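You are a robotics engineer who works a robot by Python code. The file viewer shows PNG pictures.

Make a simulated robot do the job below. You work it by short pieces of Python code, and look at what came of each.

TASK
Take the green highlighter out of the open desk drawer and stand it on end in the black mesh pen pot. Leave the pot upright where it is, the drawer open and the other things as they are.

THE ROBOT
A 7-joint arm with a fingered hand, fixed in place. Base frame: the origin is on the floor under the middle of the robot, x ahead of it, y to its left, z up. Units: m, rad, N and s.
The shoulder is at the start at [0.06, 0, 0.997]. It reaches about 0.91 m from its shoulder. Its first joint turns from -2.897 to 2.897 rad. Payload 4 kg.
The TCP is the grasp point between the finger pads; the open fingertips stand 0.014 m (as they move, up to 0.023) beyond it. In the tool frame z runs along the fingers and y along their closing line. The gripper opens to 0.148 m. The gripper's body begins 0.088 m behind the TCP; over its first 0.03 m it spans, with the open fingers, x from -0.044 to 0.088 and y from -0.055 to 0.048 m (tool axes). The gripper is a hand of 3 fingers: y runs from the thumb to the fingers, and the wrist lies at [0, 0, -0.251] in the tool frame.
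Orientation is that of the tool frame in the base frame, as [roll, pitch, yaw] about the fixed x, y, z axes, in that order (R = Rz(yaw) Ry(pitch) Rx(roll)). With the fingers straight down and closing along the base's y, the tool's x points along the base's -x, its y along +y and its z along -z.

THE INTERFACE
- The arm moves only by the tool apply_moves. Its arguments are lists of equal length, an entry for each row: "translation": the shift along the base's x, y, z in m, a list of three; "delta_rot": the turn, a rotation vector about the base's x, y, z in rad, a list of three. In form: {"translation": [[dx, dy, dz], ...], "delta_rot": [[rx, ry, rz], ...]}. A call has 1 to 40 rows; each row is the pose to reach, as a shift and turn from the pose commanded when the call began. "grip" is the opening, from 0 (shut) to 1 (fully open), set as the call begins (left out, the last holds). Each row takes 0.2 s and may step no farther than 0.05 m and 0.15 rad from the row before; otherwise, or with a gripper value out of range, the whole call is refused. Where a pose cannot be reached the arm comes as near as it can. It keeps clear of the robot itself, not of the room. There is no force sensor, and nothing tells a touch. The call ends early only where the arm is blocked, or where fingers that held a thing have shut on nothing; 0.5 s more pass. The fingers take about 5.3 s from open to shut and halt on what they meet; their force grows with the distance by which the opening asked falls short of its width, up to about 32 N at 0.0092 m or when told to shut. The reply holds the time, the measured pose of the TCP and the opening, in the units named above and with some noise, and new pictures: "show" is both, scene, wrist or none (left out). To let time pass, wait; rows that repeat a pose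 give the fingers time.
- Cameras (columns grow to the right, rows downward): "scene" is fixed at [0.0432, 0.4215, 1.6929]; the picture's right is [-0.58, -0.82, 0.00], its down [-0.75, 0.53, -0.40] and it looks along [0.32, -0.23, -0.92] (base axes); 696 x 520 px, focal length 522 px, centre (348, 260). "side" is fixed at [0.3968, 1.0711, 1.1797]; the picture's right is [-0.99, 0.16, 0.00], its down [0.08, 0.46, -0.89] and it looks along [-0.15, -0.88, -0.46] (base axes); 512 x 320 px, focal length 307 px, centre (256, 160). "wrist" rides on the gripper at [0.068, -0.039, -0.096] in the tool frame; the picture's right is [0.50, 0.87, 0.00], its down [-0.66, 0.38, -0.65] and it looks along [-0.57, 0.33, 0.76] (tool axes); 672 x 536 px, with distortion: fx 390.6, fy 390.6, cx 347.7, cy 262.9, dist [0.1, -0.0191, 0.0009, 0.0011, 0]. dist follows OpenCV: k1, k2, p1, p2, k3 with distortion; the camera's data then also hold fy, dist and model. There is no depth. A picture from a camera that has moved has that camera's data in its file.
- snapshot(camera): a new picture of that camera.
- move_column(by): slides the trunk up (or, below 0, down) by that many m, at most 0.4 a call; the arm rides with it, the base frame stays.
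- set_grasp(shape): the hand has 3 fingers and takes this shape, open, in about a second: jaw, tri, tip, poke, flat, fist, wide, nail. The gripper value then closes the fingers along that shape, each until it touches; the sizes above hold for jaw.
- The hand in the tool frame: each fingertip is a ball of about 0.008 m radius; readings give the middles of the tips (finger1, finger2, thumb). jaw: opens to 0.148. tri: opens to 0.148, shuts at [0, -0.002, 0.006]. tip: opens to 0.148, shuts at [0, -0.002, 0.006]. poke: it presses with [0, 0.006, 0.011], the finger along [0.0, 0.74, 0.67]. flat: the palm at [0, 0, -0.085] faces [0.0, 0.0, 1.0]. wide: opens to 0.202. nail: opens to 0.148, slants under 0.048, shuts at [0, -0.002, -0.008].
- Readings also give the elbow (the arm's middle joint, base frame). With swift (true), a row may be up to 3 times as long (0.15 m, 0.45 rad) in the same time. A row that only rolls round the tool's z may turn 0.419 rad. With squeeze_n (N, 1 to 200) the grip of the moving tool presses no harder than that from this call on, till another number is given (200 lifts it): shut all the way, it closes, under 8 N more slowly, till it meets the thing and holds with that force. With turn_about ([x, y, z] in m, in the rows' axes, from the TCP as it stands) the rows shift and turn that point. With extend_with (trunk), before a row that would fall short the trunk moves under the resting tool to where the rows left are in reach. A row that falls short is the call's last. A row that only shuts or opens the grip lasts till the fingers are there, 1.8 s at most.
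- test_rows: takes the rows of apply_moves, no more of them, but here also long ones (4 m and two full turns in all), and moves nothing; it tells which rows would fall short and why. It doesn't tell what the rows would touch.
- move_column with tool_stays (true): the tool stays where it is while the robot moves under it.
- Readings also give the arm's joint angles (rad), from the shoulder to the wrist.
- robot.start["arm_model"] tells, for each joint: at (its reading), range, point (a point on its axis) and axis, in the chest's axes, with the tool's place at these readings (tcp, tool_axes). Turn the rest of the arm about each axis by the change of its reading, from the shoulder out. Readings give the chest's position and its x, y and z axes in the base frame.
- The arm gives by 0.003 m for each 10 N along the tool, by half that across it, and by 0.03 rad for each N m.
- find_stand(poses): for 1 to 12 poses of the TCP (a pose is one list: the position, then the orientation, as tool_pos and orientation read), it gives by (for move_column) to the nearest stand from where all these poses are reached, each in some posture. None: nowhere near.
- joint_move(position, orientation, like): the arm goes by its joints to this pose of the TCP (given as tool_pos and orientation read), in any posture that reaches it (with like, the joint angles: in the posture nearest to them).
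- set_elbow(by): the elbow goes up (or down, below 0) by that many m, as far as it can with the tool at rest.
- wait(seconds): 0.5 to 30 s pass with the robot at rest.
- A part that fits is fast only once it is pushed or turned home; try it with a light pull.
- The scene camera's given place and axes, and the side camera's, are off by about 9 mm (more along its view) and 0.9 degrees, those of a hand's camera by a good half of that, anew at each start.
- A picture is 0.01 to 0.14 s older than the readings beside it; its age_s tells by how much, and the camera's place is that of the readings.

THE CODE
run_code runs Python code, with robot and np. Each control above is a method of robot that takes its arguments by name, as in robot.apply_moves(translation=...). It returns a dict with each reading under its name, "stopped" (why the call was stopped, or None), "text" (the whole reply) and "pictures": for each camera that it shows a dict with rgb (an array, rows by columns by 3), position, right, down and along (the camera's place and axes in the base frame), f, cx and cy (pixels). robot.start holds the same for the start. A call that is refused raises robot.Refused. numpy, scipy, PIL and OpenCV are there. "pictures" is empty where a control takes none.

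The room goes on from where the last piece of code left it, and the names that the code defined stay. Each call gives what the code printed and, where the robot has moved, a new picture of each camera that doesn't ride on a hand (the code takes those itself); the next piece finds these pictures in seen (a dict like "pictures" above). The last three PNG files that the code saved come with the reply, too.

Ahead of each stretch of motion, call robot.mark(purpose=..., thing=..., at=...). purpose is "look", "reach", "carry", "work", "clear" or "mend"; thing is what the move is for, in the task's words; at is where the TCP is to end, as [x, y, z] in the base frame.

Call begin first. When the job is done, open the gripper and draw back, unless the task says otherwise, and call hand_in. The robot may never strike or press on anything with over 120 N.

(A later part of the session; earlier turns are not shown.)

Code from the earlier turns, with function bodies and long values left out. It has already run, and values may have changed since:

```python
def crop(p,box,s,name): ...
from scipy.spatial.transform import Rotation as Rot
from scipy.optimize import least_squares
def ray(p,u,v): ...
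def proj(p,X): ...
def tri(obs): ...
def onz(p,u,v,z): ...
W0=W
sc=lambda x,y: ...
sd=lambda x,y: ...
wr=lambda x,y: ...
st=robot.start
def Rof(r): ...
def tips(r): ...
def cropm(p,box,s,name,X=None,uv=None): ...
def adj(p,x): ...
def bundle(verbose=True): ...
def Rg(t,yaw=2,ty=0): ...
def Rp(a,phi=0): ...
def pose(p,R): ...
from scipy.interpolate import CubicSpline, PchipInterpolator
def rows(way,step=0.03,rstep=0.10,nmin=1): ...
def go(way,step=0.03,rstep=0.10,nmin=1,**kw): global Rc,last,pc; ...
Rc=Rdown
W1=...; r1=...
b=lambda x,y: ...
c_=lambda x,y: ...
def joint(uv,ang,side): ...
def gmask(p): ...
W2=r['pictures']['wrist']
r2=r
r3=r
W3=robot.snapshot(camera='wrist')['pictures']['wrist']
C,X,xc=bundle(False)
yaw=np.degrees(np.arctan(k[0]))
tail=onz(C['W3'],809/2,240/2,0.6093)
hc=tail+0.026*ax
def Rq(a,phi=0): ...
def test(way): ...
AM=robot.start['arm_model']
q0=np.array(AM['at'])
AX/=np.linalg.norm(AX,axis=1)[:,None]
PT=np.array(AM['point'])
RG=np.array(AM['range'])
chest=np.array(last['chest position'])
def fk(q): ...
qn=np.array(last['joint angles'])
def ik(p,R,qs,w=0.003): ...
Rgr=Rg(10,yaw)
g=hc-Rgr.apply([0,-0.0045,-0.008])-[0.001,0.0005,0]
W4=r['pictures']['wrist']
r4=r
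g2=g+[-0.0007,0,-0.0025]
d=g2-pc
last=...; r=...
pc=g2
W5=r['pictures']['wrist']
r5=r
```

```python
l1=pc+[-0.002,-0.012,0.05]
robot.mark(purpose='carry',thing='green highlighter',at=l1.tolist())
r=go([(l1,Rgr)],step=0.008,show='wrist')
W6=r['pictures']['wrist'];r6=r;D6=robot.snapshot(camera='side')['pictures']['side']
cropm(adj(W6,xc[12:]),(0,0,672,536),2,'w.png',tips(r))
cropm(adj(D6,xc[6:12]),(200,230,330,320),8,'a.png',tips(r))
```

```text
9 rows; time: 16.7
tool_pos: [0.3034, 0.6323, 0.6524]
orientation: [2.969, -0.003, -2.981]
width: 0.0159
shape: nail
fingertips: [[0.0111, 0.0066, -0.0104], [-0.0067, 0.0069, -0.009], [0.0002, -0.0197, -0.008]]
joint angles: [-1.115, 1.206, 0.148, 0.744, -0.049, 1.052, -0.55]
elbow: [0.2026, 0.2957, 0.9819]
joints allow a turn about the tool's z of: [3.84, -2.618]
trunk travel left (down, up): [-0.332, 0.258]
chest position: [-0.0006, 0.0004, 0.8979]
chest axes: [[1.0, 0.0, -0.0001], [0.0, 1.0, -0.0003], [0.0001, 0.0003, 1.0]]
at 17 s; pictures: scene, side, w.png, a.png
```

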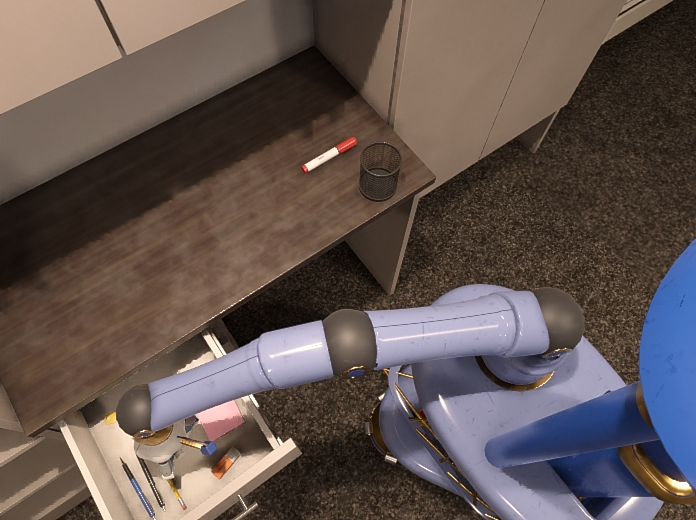

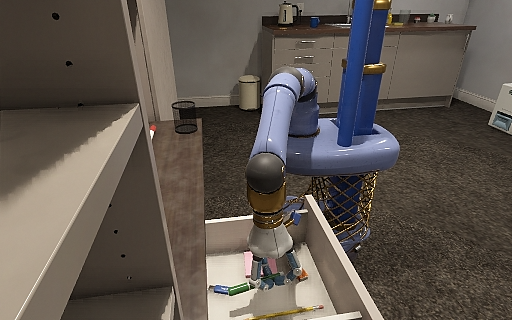

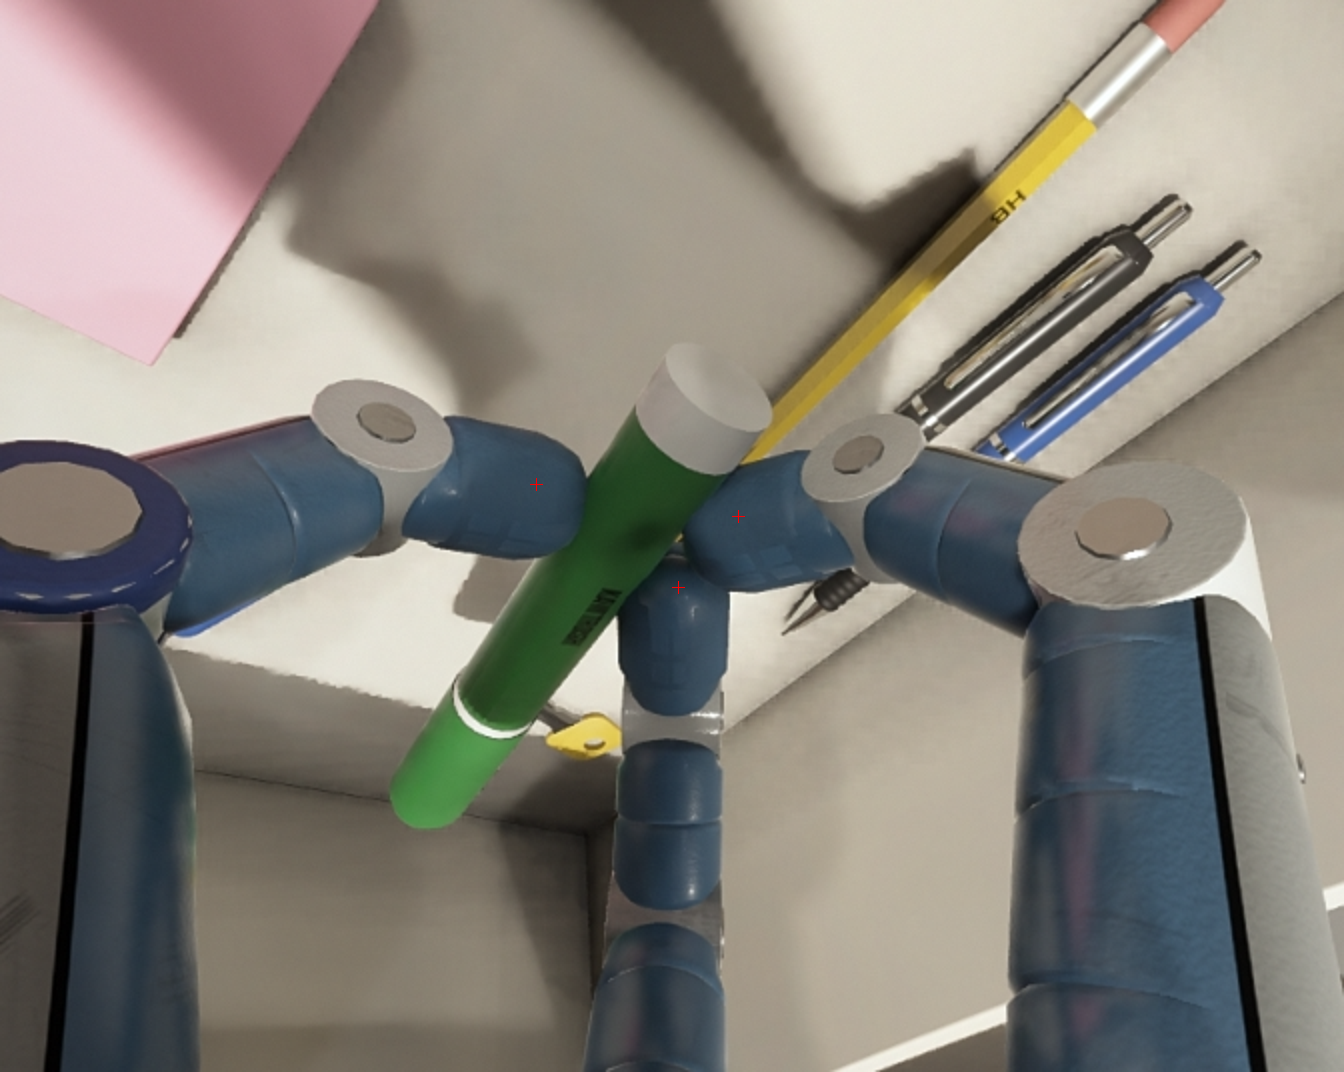

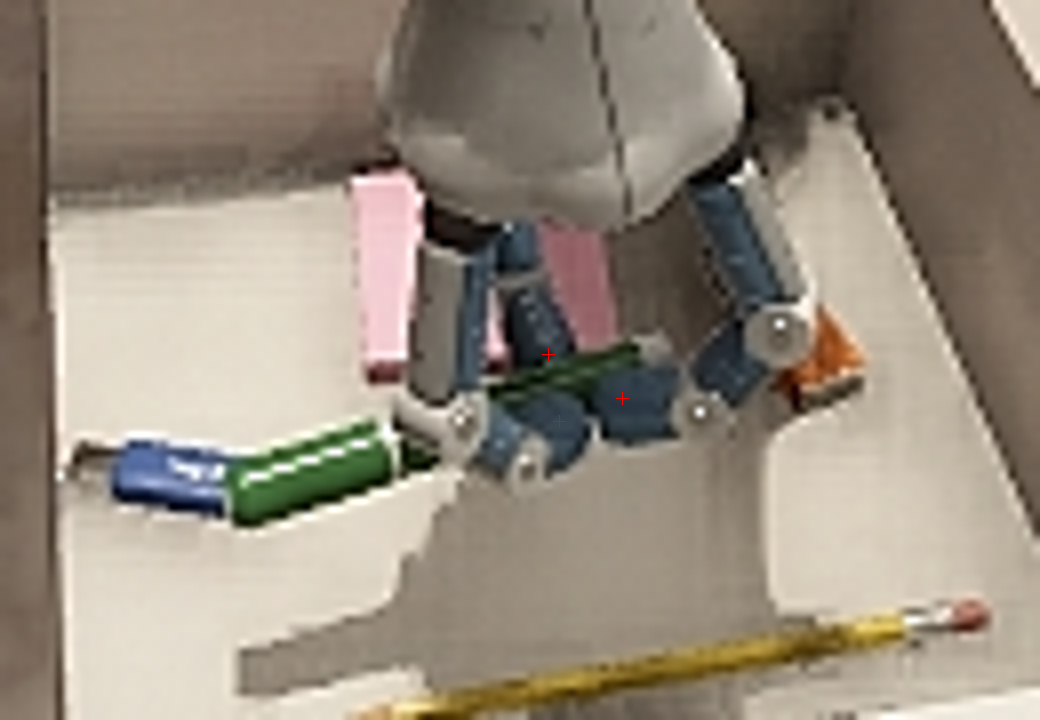

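```python
def inhand(Wp,r,tail_uv,ring_uv,extra=()):
    c=adj(Wp,xc[12:]);R=Rof(r);p=np.array(r['tool_pos'])
    def f(x):
        t=x[:3];d=np.array([-1,x[3],x[4]]);d/=np.linalg.norm(d)
        Tw=p+R@t;dw=R@d;res=[]
        for (a,b_),s in ((tail_uv,0),(ring_uv,0.080)):
            o,d1=ray(c,*a);_,d2=ray(c,*b_);Pw=Tw+s*dw
            res+=list(proj(c,Pw)[0]-proj(c,o+d1+d2)[0])
            res.append((np.linalg.norm(d1-d2)-DIA/np.linalg.norm(Pw-o))*390)
        for cam,s,uv in extra: res+=list(proj(cam,Tw+s*dw)[0]-uv)
        return res
    o=least_squares(f,[0.026,-0.006,-0.01,0,0]);d=np.array([-1,*o.x[3:]]);return o.x[:3],d/np.linalg.norm(d),np.round(o.fun,1)
h=lambda x,y:(x/2,y/2)
DIA=np.linalg.norm(tail-C['W3']['position'])*np.linalg.norm(ray(C['W3'],*h(768,215))[1]-ray(C['W3'],*h(850,265))[1]);print(DIA)
print(inhand(W4,r4,(h(675,348),h(773,422)),(h(462,688),h(537,730))))
print(inhand(W5,r5,(h(667,344),h(765,419)),(h(448,690),h(525,733))))
print(inhand(W6,r6,(h(670,347),h(770,425)),(h(457,680),h(535,722)),[(C['D'],0.122,(200+229/8,230+494/8)),(C['D'],0.08,(200+391/8,230+447/8))]))
```

```text
0.015624340653810112
(array([ 0.0288, -0.0036, -0.0069]), array([-0.9998,  0.0095,  0.0148]), array([ 0. , -0. , -0.1, -0. ,  0. ,  0.4]))
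(array([ 0.0291, -0.007 , -0.0087]), array([-1.    , -0.0021, -0.0007]), array([ 0. , -0.1, -0.2, -0. ,  0. ,  0.9]))
(array([ 0.0279, -0.0068, -0.0109]), array([-0.9978,  0.0122,  0.0645]), array([ 0.3, -0.3, -1.1, -0.2,  0.2,  1.1, -0.7,  1. , -1.4,  0. ]))
at 17 s; pictures: none, as the robot has not moved
```

```python
ht,hd,_=inhand(W6,r6,(h(670,347),h(770,425)),(h(457,680),h(535,722)),[(C['D'],0.122,(200+229/8,230+494/8)),(C['D'],0.08,(200+391/8,230+447/8))])
pot=np.array([0.4885,0.0125]);zrim=0.855;zbot=0.764;Rrim=0.0385
def handballs(r=0.024):
    B=[]
    for ang in (30,150,270):
        e=np.array([np.cos(np.radians(ang)),np.sin(np.radians(ang)),0])
        J=[(r,-.008,.009),(r+.0185,-.02,.0125),(.059,-.049,.014),(.036,-.095,.014)]
        for a,b_ in zip(J,J[1:]):
            for u in np.linspace(0,1,7):
                j=np.array(a)*(1-u)+np.array(b_)*u;B.append([*(e*j[0]+[0,0,j[1]]),j[2]])
    return np.array(B)
HB=handballs()
def clear(p,R):
    Q=p+R.apply(HB[:,:3]);rr=np.linalg.norm(Q[:,:2]-pot,axis=1)
    ch=(np.hypot(rr-Rrim,np.maximum(Q[:,2]-zrim,0))-HB[:,3]-.002).min()
    Q=p+R.apply(ht+np.linspace(0,.12,25)[:,None]*hd);rr=np.linalg.norm(Q[:,:2]-pot,axis=1)
    cp=(np.hypot(rr-Rrim,np.maximum(Q[:,2]-zrim,0))-.01).min()
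    return ch,cp,Q[-1,2]-zbot
def Rf(a,phi,psi): return Rq(a,phi)*Rot.from_euler('z',psi,degrees=True)
for phi in (4,14,22,28):
  for psi in (0,-10):
    R=Rf(50,phi,psi);off=R.apply(ht+0.10*hd)
    for z in np.arange(0.95,0.86,-.001):
        p=np.r_[pot-off[:2],z]
        if clear(p,R)[0]<0.006:break
    print(phi,psi,p,np.round(clear(p,R),4),'lean',np.degrees(np.arccos(-R.apply(hd)[2])).round(1))
```

```text
4 0 [0.4903 0.0017 0.918 ] [0.0055 0.0282 0.0626] lean 0.8
4 -10 [0.4999 0.0098 0.914 ] [0.0054 0.0248 0.0591] lean 10.7
14 0 [ 0.4982 -0.0077  0.911 ] [0.0055 0.0249 0.0587] lean 10.3
14 -10 [0.5078 0.0004 0.907 ] [0.0056 0.023  0.0551] lean 14.8
22 0 [ 0.5042 -0.0149  0.904 ] [0.0053 0.0216 0.0561] lean 18.3
22 -10 [ 0.5138 -0.0068  0.9   ] [0.0059 0.0189 0.0525] lean 21.0
28 0 [ 0.5085 -0.0199  0.898 ] [0.0051 0.0176 0.0544] lean 24.3
28 -10 [ 0.518  -0.0118  0.893 ] [0.0051 0.0143 0.0498] lean 26.4
at 17 s; pictures: none, as the robot has not moved
```

```python
out=[]
for phi in (-6,4,14,22,30):
  for psi in (15,0,-10,-20):
    R=Rf(50,phi,psi);best=None
    Hq=R.apply(HB[:,:3]);Pq=R.apply(ht+np.linspace(0,.12,25)[:,None]*hd)
    for dx in np.arange(-.05,.051,.003):
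      for dy in np.arange(-.05,.051,.003):
        rr=np.hypot(Hq[:,0]+dx,Hq[:,1]+dy)-Rrim;need=(HB[:,3]+.002+.004)**2-rr**2
        ok=need>0
        if not ok.any():continue
        z=(zrim+np.sqrt(need[ok])-Hq[ok,2]).max()
        if np.hypot(Pq[-1,0]+dx,Pq[-1,1]+dy)>0.024: continue
        if best is not None and z>=best[2]:continue
        p=np.r_[pot+[dx,dy],z]
        if clear(p,R)[1]>0.004: best=p
    print(phi,psi,best,np.round(clear(best,R),4),'lean',np.degrees(np.arccos(-R.apply(hd)[2])).round(1))
```

```text
-6 15 [ 0.4535 -0.0105  0.9024] [0.004  0.0043 0.0513] lean 17.3
-6 0 [ 0.4625 -0.0015  0.9025] [0.004  0.0044 0.0468] lean 9.7
-6 -10 [0.4715 0.0255 0.9046] [0.004  0.0055 0.0494] lean 14.4
-6 -20 [0.4835 0.0375 0.9018] [0.004  0.0047 0.0499] lean 22.8
4 15 [ 0.4565 -0.0075  0.9008] [0.004  0.0045 0.0499] lean 14.3
4 0 [ 0.4685 -0.0075  0.9014] [0.004  0.0046 0.046 ] lean 0.8
4 -10 [0.4805 0.0195 0.9038] [0.004  0.005  0.0489] lean 10.7
4 -20 [0.4925 0.0285 0.9007] [0.004  0.0055 0.049 ] lean 20.7
14 15 [ 0.4625 -0.0195  0.8965] [0.004  0.0042 0.0486] lean 17.5
14 0 [ 0.4805 -0.0225  0.9001] [0.004  0.0049 0.0478] lean 10.3
14 -10 [ 0.4895 -0.0045  0.9007] [0.004  0.0047 0.0488] lean 14.8
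14 -20 [0.5015 0.0165 0.8967] [0.004  0.0049 0.048 ] lean 22.9
22 15 [ 0.4685 -0.0285  0.8942] [0.004  0.0044 0.0504] lean 23.0
22 0 [ 0.4865 -0.0285  0.8967] [0.004  0.0048 0.0488] lean 18.3
22 -10 [ 0.5015 -0.0225  0.8963] [0.004  0.0052 0.0488] lean 21.0
22 -20 [0.5315 0.0045 0.8904] [0.004  0.004  0.0459] lean 27.2
30 15 [ 0.4745 -0.0345  0.892 ] [0.004  0.0055 0.0539] lean 29.6
30 0 [ 0.5255 -0.0165  0.8927] [0.004  0.0043 0.0507] lean 26.3
30 -10 [ 0.5285 -0.0135  0.8881] [0.004  0.004  0.0466] lean 28.2
30 -20 [ 0.5285 -0.0045  0.8829] [0.004  0.0058 0.0441] lean 32.8
at 17 s; pictures: none, as the robot has not moved
```

```python
Rpot=Rf(48,18,-8)
off=Rpot.apply(ht+0.122*hd)
prel=np.r_[pot-off[:2],0.906];pab=prel+[0,0,0.07];print(prel,clear(prel,Rpot),clear(pab,Rpot))
qn=np.array(last['joint angles'])
qs,_=ik(pc,Rc,qn,1e-4)
qA,e1=ik(np.array([0.295,0.605,0.745]),Rg(11,yaw),qs,1e-4)
qB,e2=ik(np.array([0.30,0.56,0.85]),Rg(15,yaw+8),qA,1e-4)
qC,e3=ik(pab,Rpot,np.array([-0.75,0.1,-0.05,2.16,-1.34,1.29,-2.54]),1e-4)
Q=np.array([qs,qA,qB,qC]);print(Q.round(2),e1,e2,e3)
sp=CubicSpline([0,.14,.30,1],Q,bc_type='natural') if False else PchipInterpolator([0,.14,.30,1],Q)
uu=np.linspace(0,1,400);F=[fk(q) for q in sp(uu)]
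Pp=np.array([f[0] for f in F]);Rr=Rot.concatenate([f[1] for f in F])
L=np.r_[0,np.cumsum(np.hypot(np.linalg.norm(np.diff(Pp,axis=0),axis=1)/0.035,(Rr[1:]*Rr[:-1].inv()).magnitude()/0.14))];print(L[-1])
n=38;u=np.arange(1,n+1)/n;u=.4*u+.6*(3*u**2-2*u**3);us=np.interp(u*L[-1],L,uu)
F=[fk(q) for q in sp(us)];Pp=np.array([f[0] for f in F]);Rl=[f[1] for f in F];Pp[-1]=pab;Rl[-1]=Rpot;Rr=Rot.concatenate(Rl)
for i in range(0,n,3): print(i,Pp[i],'tip',Pp[i]+Rr[i].apply(ht+.122*hd),'wrist',F[i][2][5])
print(np.linalg.norm(np.diff(Pp,axis=0),axis=1).max(),(Rr[1:]*Rr[:-1].inv()).magnitude().max(),(Rr[1:]*Rr[:-1].inv()).magnitude().sum(),(Rpot*Rc.inv()).magnitude())
carry=dict(translation=(Pp-pc).tolist(),delta_rot=(Rr*Rc.inv()).as_rotvec().tolist())
print(robot.test_rows(**carry)['text'])
```

```text
[ 0.5156 -0.0059  0.906 ] (np.float64(0.0060418605527657945), np.float64(0.01625721428364167), np.float64(0.055807007122691155)) (np.float64(0.07595272145434152), np.float64(0.041477993626905664), np.float64(0.1258070071226911))
[[-1.12  1.21  0.15  0.74 -0.05  1.05 -0.55]
 [-1.08  0.94  0.17  0.99 -0.04  1.06 -0.55]
 [-0.95  0.69  0.25  1.15  0.02  1.13 -0.75]
 [-0.65  0.1  -0.14  2.16 -1.44  1.2  -2.65]] 4.257229815832271e-08 2.986328076531867e-08 1.0847513019117354e-08
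32.944658614020845
0 [0.3    0.6305 0.6653] tip [0.3935 0.6406 0.6675] wrist [0.307  0.5879 0.9122]
3 [0.2951 0.6131 0.7186] tip [0.3885 0.6232 0.7206] wrist [0.3028 0.5689 0.9652]
6 [0.295  0.5921 0.7909] tip [0.3883 0.6038 0.7918] wrist [0.3075 0.5372 1.035 ]
9 [0.3046 0.5483 0.8573] tip [0.395  0.5737 0.8603] wrist [0.3218 0.4881 1.0999]
12 [0.3376 0.4767 0.8819] tip [0.4197 0.5207 0.8943] wrist [0.3312 0.4358 1.129 ]
15 [0.3753 0.4007 0.8916] tip [0.444  0.4629 0.9076] wrist [0.3373 0.3913 1.1391]
18 [0.4122 0.3223 0.8986] tip [0.4645 0.3999 0.9075] wrist [0.3427 0.3515 1.1376]
21 [0.4446 0.2449 0.9083] tip [0.4801 0.3315 0.8999] wrist [0.3481 0.3146 1.1288]
24 [0.4702 0.1727 0.9216] tip [0.4902 0.259  0.89  ] wrist [0.3528 0.2798 1.1153]
27 [0.489  0.11   0.9372] tip [0.4948 0.1861 0.8823] wrist [0.3561 0.2473 1.0994]
30 [0.5017 0.0597 0.9526] tip [0.4949 0.1185 0.8795] wrist [0.3577 0.2181 1.083 ]
33 [0.5098 0.0231 0.9653] tip [0.4924 0.0623 0.8817] wrist [0.3576 0.1937 1.068 ]
36 [ 0.5146 -0.0007  0.9741] tip [0.4893 0.022  0.8864] wrist [0.3565 0.1756 1.0563]
0.029013858158087887 0.11040931498487797 2.905173811754753 2.545686152974836
every row is in reach
fingertips at the last pose, as now bent (base frame): [[0.509, -0.005, 0.991], [0.504, -0.004, 0.973], [0.526, 0.013, 0.976]]
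at 17 s; pictures: scene, side
```

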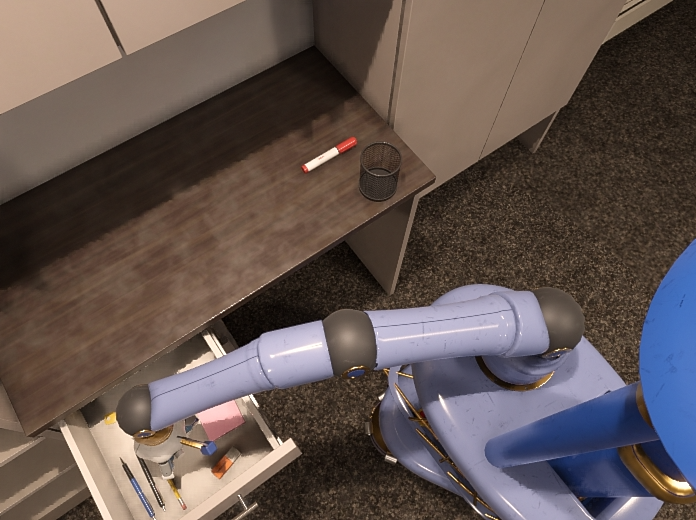

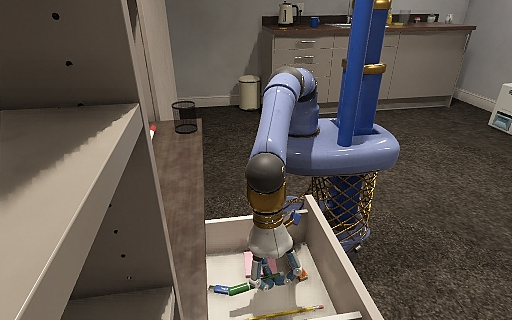

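```python
arc=np.clip((us-0.3)/0.7,0,1);P2=Pp+np.outer(0.025*np.sin(np.pi*arc),[0,0,1])
carry=dict(translation=(P2-pc).tolist(),delta_rot=(Rr*Rc.inv()).as_rotvec().tolist())
t=robot.test_rows(**carry)['text'];assert t.startswith('every'),t
robot.mark(purpose='carry',thing='green highlighter',at=pab.tolist())
last=r=robot.apply_moves(**carry,show='wrist');print(r['text'],r['stopped']);pc=pab.copy();Rc=Rpot
r7=r;W7=robot.snapshot(camera='wrist')['pictures']['wrist'];D7=robot.snapshot(camera='side')['pictures']['side'];S7=robot.snapshot(camera='scene')['pictures']['scene']
th=np.linspace(0,2*np.pi,12,endpoint=False)
def marks(r): 
    ring=lambda z:np.c_[pot[0]+Rrim*np.cos(th),pot[1]+Rrim*np.sin(th),0*th+z]
    return np.vstack([ring(zrim),ring(zbot),np.array(r['tool_pos'])+(ht+np.array([[0],[.08],[.122]])*hd)@Rof(r).T])
cropm(adj(W7,xc[12:]),(0,0,672,536),2,'w.png',marks(r))
cropm(adj(D7,xc[6:12]),(140,40,260,150),8,'a.png',marks(r))
cropm(adj(S7,xc[:6]),(290,70,450,230),6,'b.png',marks(r))
```

```text
time: 24.7
tool_pos: [0.5169, -0.0057, 0.9762]
orientation: [2.751, -1.231, -0.426]
width: 0.0154
shape: nail
fingertips: [[0.0111, 0.0066, -0.0104], [-0.0057, 0.0065, -0.0087], [0.0002, -0.0197, -0.008]]
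joint angles: [-0.499, 0.094, 0.023, 2.157, -1.45, 1.215, -2.651]
elbow: [0.1146, 0.0318, 1.2279]
joints allow a turn about the tool's z of: [5.585, -0.349]
trunk travel left (down, up): [-0.332, 0.258]
chest position: [0.0004, 0.0002, 0.8963]
chest axes: [[1.0, 0.0, -0.0001], [0.0, 1.0, -0.0002], [0.0001, 0.0002, 1.0]] None
at 25 s; pictures: scene, side, w.png, a.png, b.png
```

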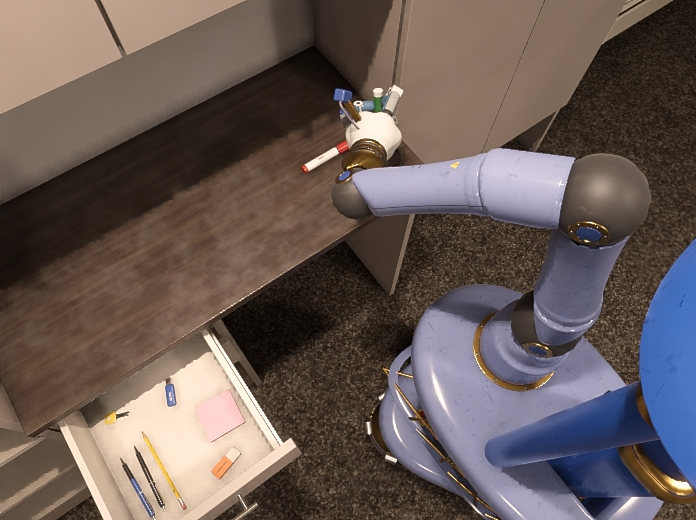

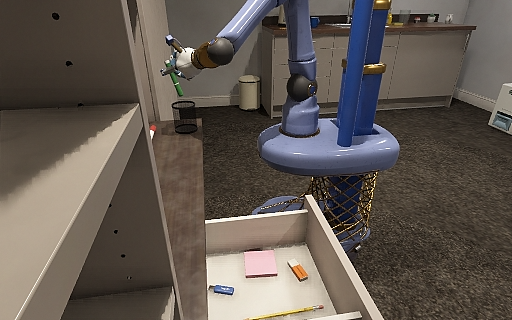

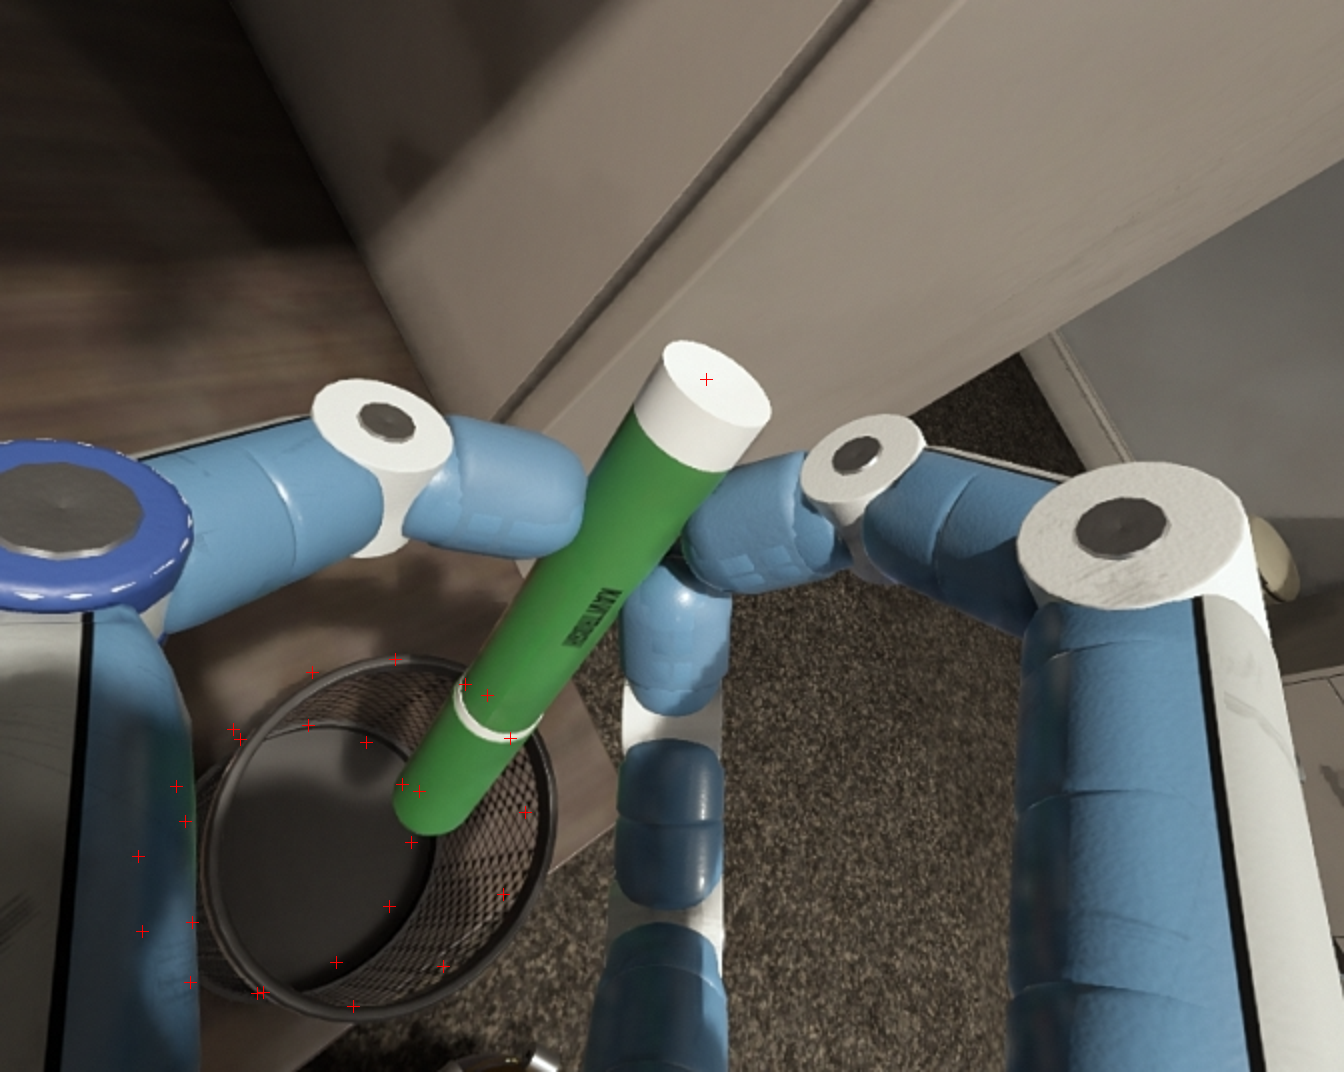

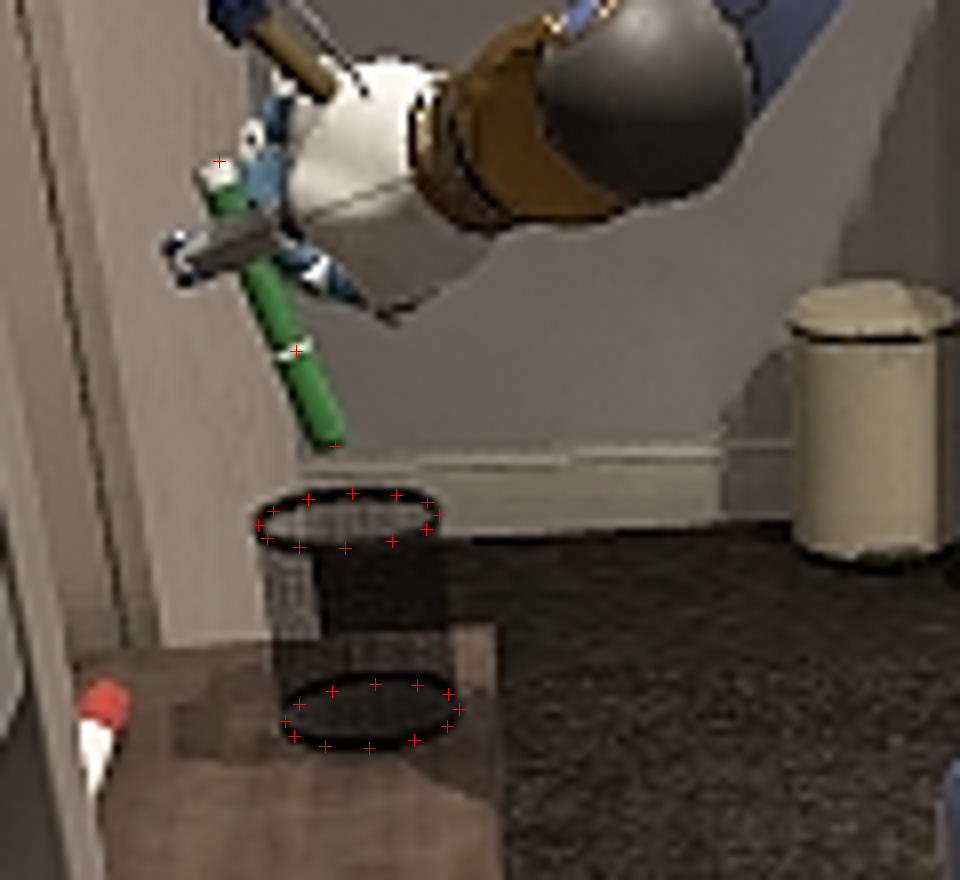

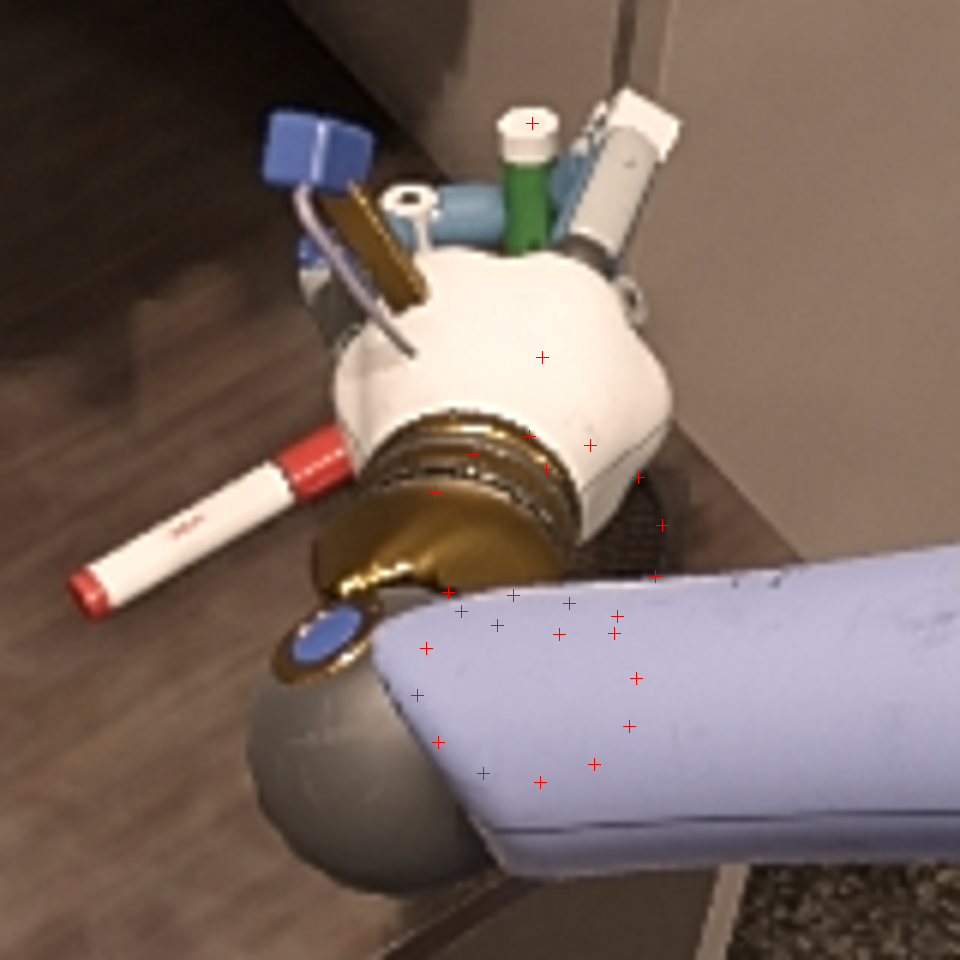

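```python
HE=[]
for Wp,rr in ((W0,st),(W1,r1),(W2,r2),(W3,r3),(W4,r4),(W5,r5),(W6,r6),(W7,r7)):
    R=Rof(rr);B=R.T@np.stack([Wp['right'],Wp['down'],Wp['along']],1);t=R.T@(Wp['position']-np.array(rr['tool_pos']))
    HE.append((t,Rot.from_matrix(B)));print(t,Rot.from_matrix(B).as_rotvec())
rim=[(400,660),(330,679),(262,730),(220,800),(207,870),(226,950),(290,1003),(360,1015),(440,992),(510,932),(546,860),(551,800),(540,745),(450,665)]
cw=adj(W7,xc[12:]);p7=np.array(r7['tool_pos']);R7=Rof(r7)
cw2=dict(W7);cw2['position']=p7+R7@np.mean([h_[0] for h_ in HE],0);cw2=adj(cw2,xc[12:])
for c in (cw,cw2):
    f=lambda x:[np.linalg.norm(onz(c,*h(*uv),x[2])[:2]-x[:2])-Rrim for uv in rim]
    o=least_squares(f,[*pot,zrim]);print(o.x,np.abs(o.fun).max(),proj(c,p7+R7@ht)*2)
print((Rot.from_matrix(R7)*Rpot.inv()).as_rotvec(),p7-pab)
print('rim diam scene',np.linalg.norm(onz(C['S'],290+497/7,110+344/7,zrim)-onz(C['S'],290+773/7,110+344/7,zrim)))
```

```text
[ 0.0693 -0.0403 -0.0954] [-0.645  -0.375   1.0027]
[ 0.0688 -0.0404 -0.0952] [-0.6455 -0.3723  1.0008]
[ 0.0671 -0.0409 -0.0959] [-0.6471 -0.374   1.0018]
[ 0.0678 -0.0388 -0.0953] [-0.645  -0.3731  0.9997]
[ 0.0688 -0.0377 -0.0948] [-0.6431 -0.3728  1.0017]
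[ 0.0691 -0.0401 -0.0963] [-0.6457 -0.3721  1.0009]
[ 0.0663 -0.0393 -0.0946] [-0.6452 -0.3729  1.0024]
[ 0.0671 -0.0377 -0.0959] [-0.6441 -0.3736  1.0004]
[0.485  0.0098 0.8626] 0.0007612978056729461 [[706.1526 379.7411]]
[0.4869 0.0105 0.8631] 0.0007612974673579034 [[714.5038 393.714 ]]
[ 0.0031 -0.0047 -0.0018] [0.0013 0.0002 0.0002]
rim diam scene 0.07635581711684829
at 25 s; pictures: none, as the robot has not moved
```

```python
def ringp(x,R,n=24):
    th=np.linspace(0,2*np.pi,n,endpoint=False);return np.c_[x[0]+R*np.cos(th),x[1]+R*np.sin(th),0*th+x[2]]
def bright(c,gm=0.6):
    c=dict(c);c['rgb']=(255*(c['rgb']/255.)**gm).astype(np.uint8);return c
f=lambda x:[np.linalg.norm(onz(cw2,*h(*uv),x[2])[:2]-x[:2])-0.040 for uv in rim]
o=least_squares(f,[*pot,zrim]);print(o.x)
cropm(bright(cw2),(80,310,300,530),5,'w.png',ringp(o.x,.040))
cropm(bright(C['S']),(350,132,412,208),14,'a.png',ringp([*pot,zrim],.040))
cropm(bright(adj(D7,xc[6:12])),(160,75,210,140),16,'b.png',np.vstack([ringp(o.x,.040),marks(r7)[-2:]]))
```

```text
[0.4863 0.008  0.8551]
at 25 s; pictures: w.png, a.png, b.png
```

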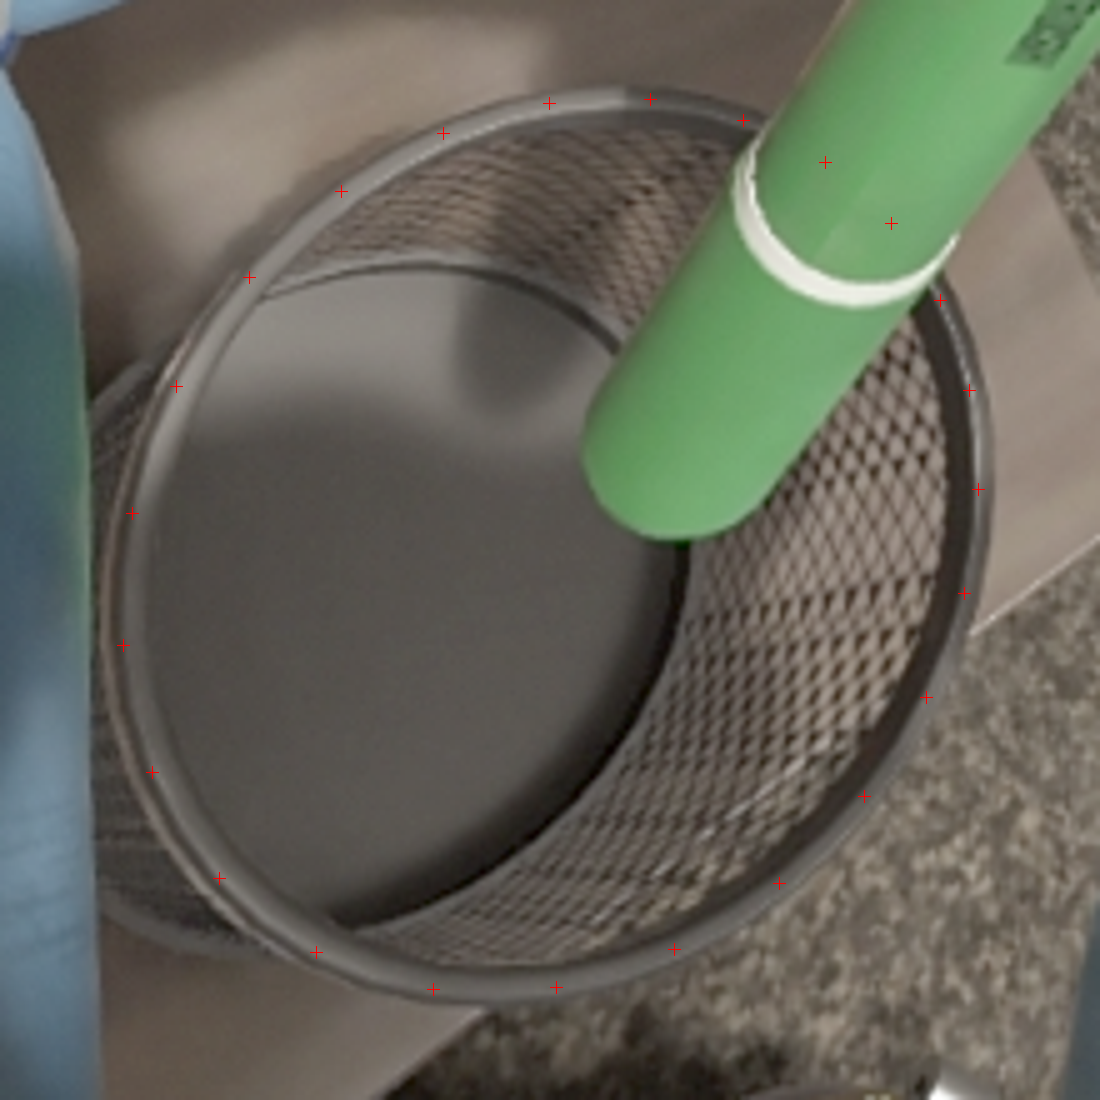

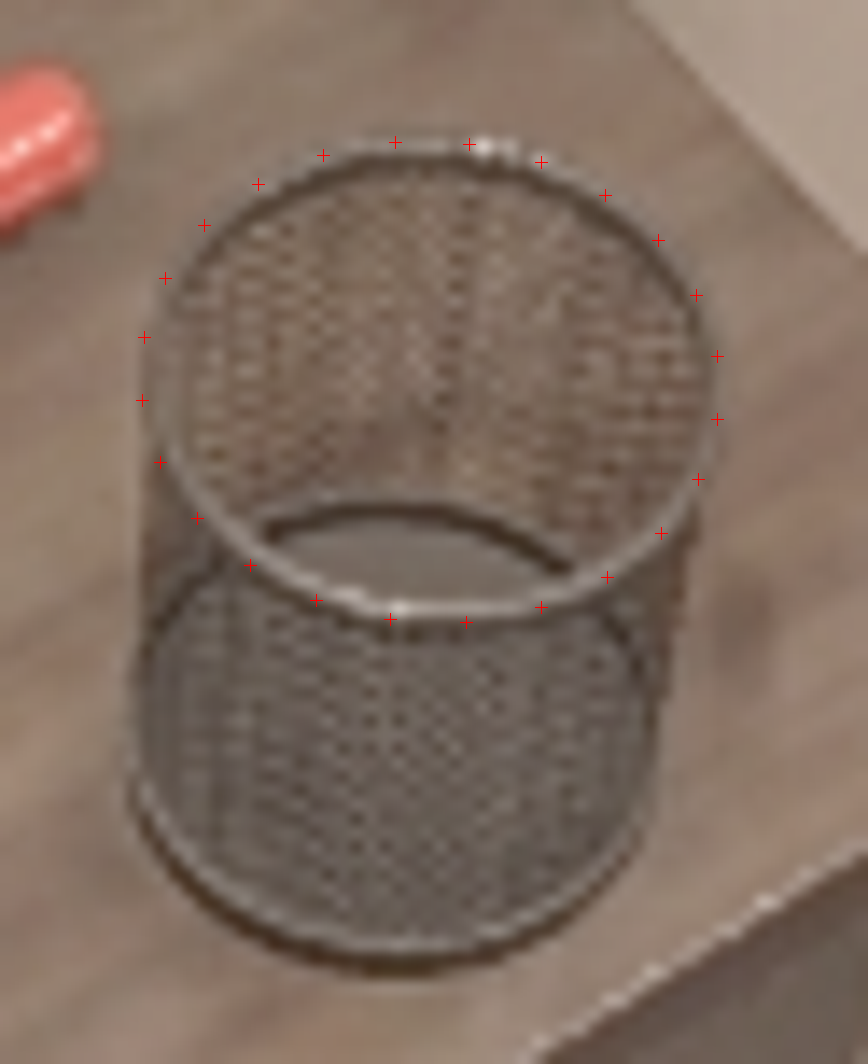

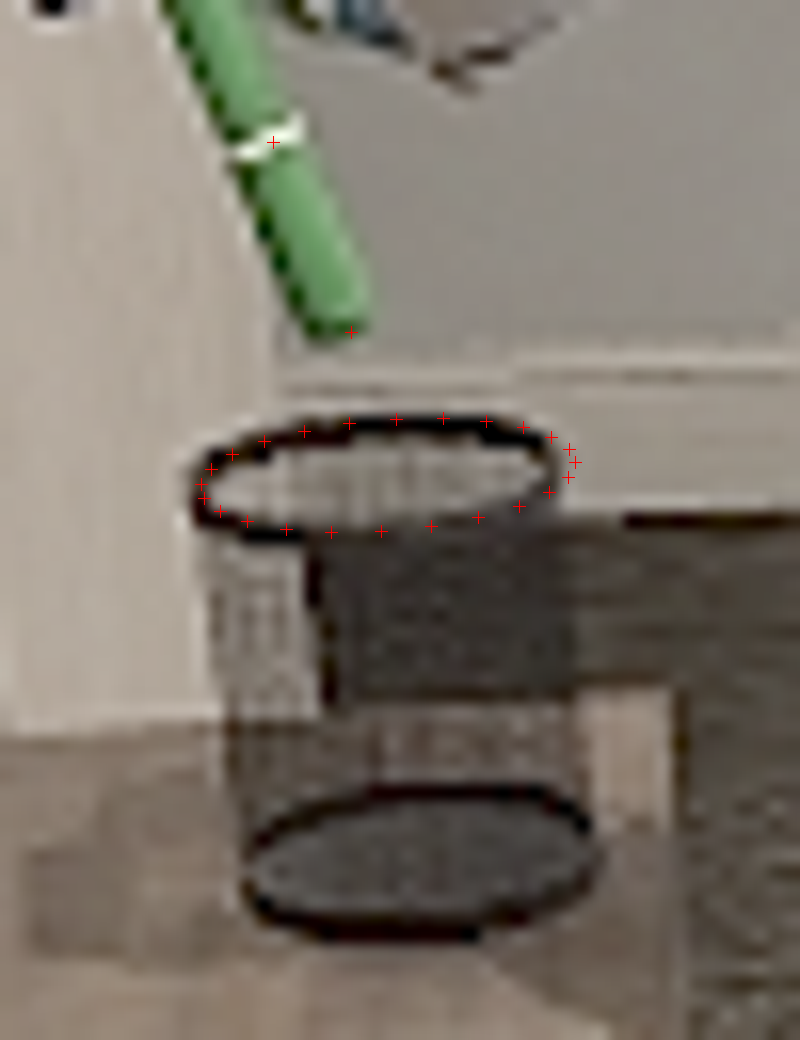

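```python
pot=np.array([0.487,0.009])
prel=np.r_[pot-off[:2],0.907]-[0.002,0,0];print(prel,clear(prel,Rpot))
robot.mark(purpose='carry',thing='green highlighter',at=prel.tolist())
r=go([(prel,Rpot)],step=0.012,show='wrist');r8=r
W8=r['pictures']['wrist'];D8=robot.snapshot(camera='side')['pictures']['side']
cropm(adj(W8,xc[12:]),(0,0,672,536),2,'w.png',marks(r))
cropm(bright(adj(D8,xc[6:12])),(150,55,230,140),12,'a.png',marks(r))
```

```text
[ 0.5121 -0.0094  0.907 ] (np.float64(0.0073182046948128306), np.float64(0.01837957413167402), np.float64(0.056807007122691155))
8 rows; time: 26.6
tool_pos: [0.5132, -0.0091, 0.9074]
orientation: [2.748, -1.232, -0.421]
width: 0.0154
shape: nail
fingertips: [[0.0111, 0.0066, -0.0104], [-0.0057, 0.0065, -0.0087], [0.0002, -0.0197, -0.008]]
joint angles: [-0.499, 0.223, 0.021, 2.255, -1.541, 1.199, -2.409]
elbow: [0.1563, 0.0528, 1.2192]
joints allow a turn about the tool's z of: [5.411, -0.524]
trunk travel left (down, up): [-0.332, 0.258]
chest position: [0.0004, 0.0003, 0.8963]
chest axes: [[1.0, 0.0, -0.0002], [0.0, 1.0, -0.0002], [0.0002, 0.0002, 1.0]]
at 27 s; pictures: scene, side, w.png, a.png
```

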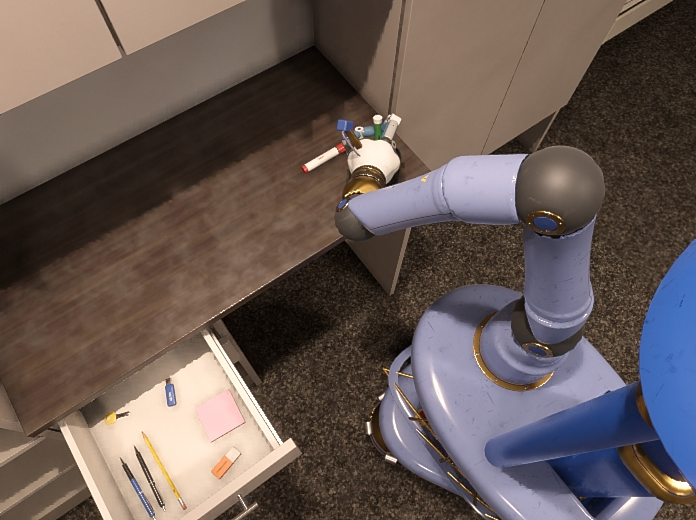

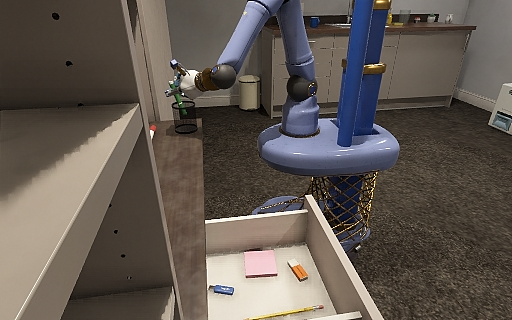

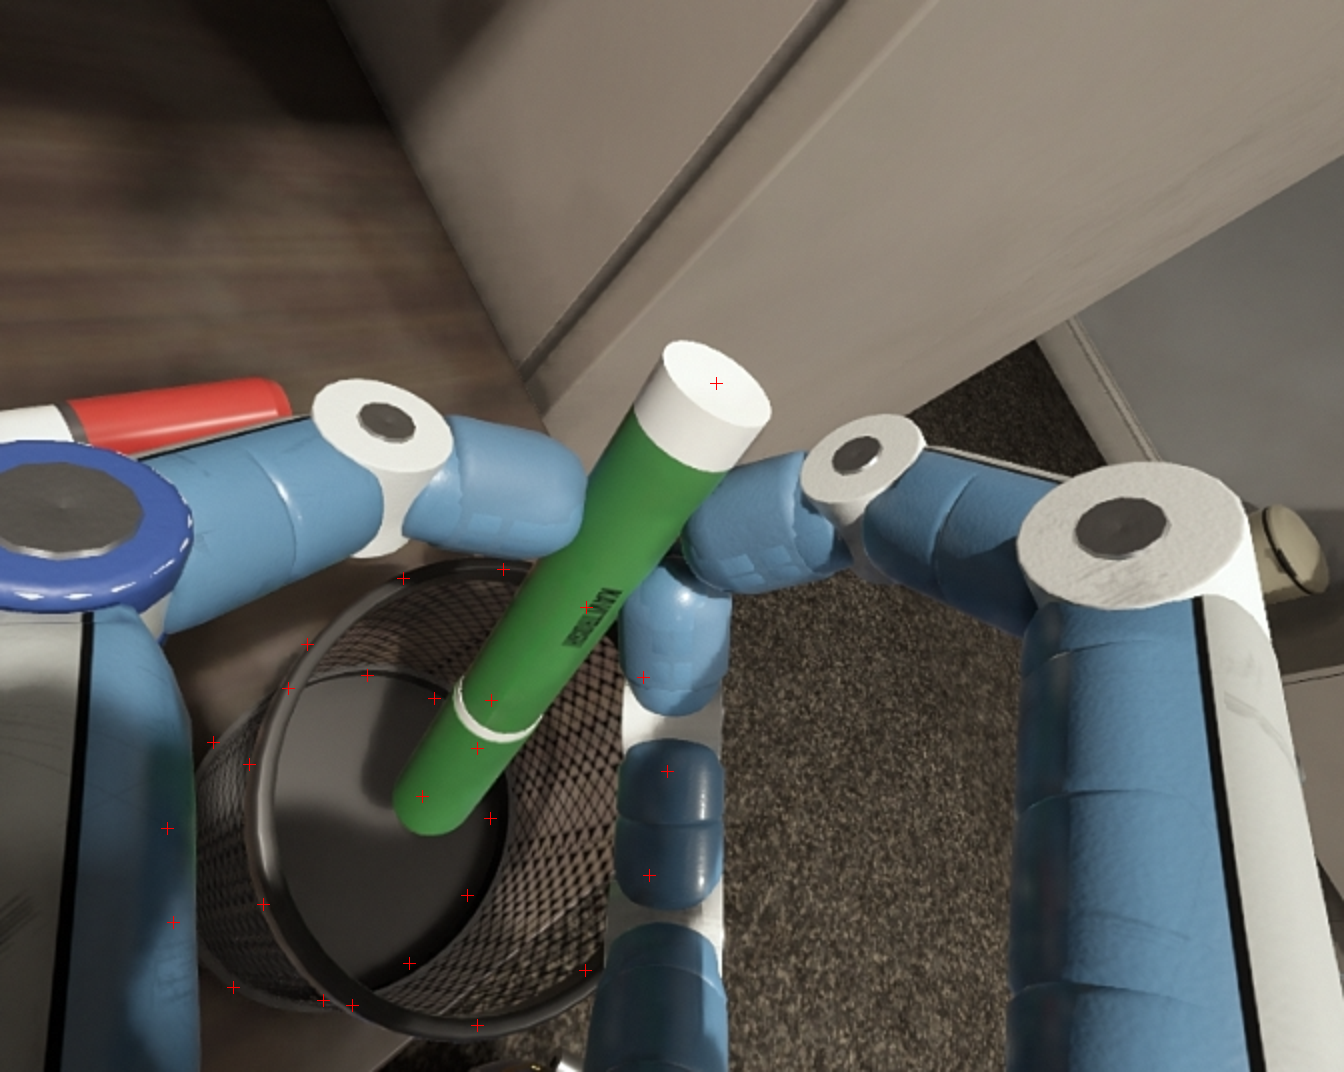

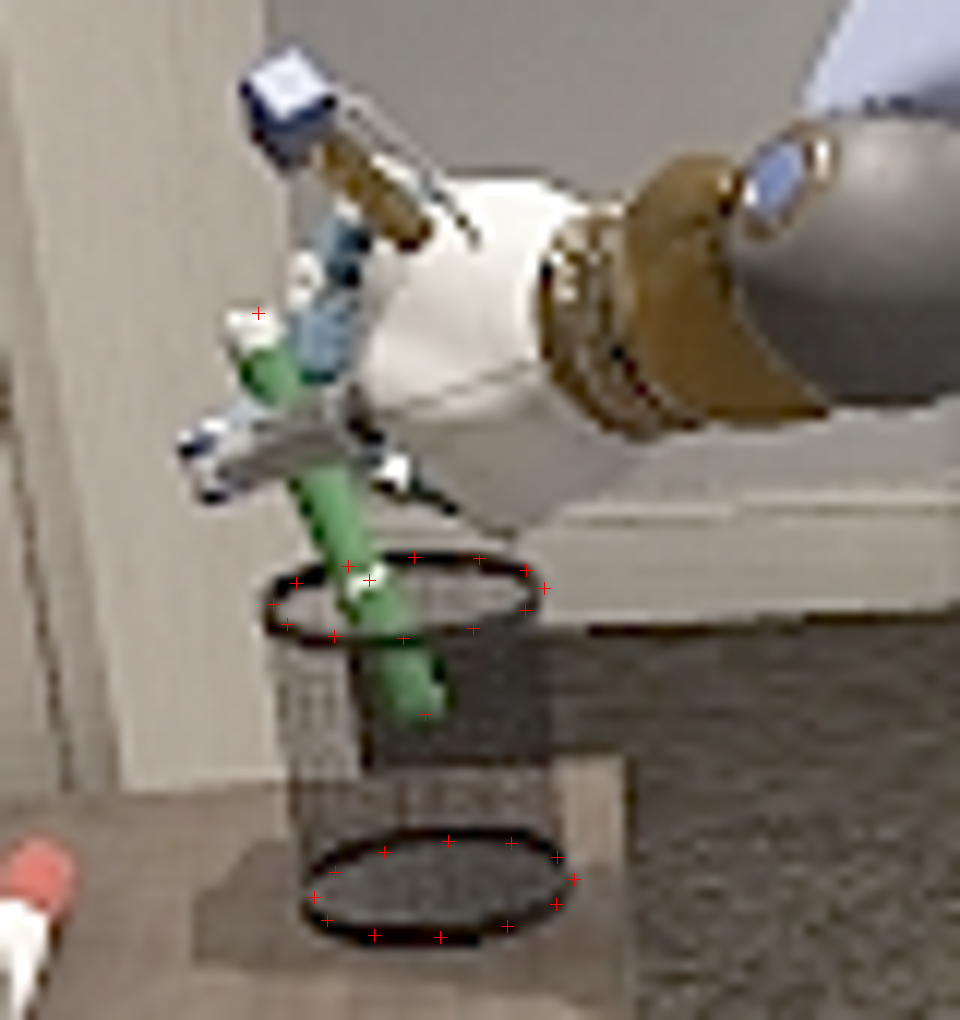

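```python
robot.mark(purpose='clear',thing='green highlighter',at=pc.tolist())
last=r=robot.apply_moves(translation=[[0,0,0]],delta_rot=[[0,0,0]],grip=0.033/0.148,show='wrist');print(r['text'],r['stopped'])
W9=robot.snapshot(camera='wrist')['pictures']['wrist'];D9=robot.snapshot(camera='side')['pictures']['side']
cropm(adj(W9,xc[12:]),(0,0,672,536),2,'w.png',marks(r)[:-3])
cropm(bright(adj(D9,xc[6:12])),(150,55,230,140),12,'a.png',marks(r)[:-3])
```

```text
time: 27.6
tool_pos: [0.5131, -0.0094, 0.9078]
orientation: [2.748, -1.232, -0.421]
width: 0.0327
shape: nail
fingertips: [[0.0211, 0.0122, -0.0071], [-0.0206, 0.0119, -0.0081], [-0.0002, -0.0252, -0.0086]]
joint angles: [-0.499, 0.222, 0.021, 2.255, -1.541, 1.197, -2.41]
elbow: [0.1563, 0.0528, 1.2192]
joints allow a turn about the tool's z of: [5.411, -0.524]
trunk travel left (down, up): [-0.332, 0.258]
chest position: [0.0003, 0.0002, 0.8963]
chest axes: [[1.0, 0.0, 0.0], [0.0, 1.0, -0.0001], [0.0, 0.0001, 1.0]] None
at 28 s; pictures: scene, side, w.png, a.png
```

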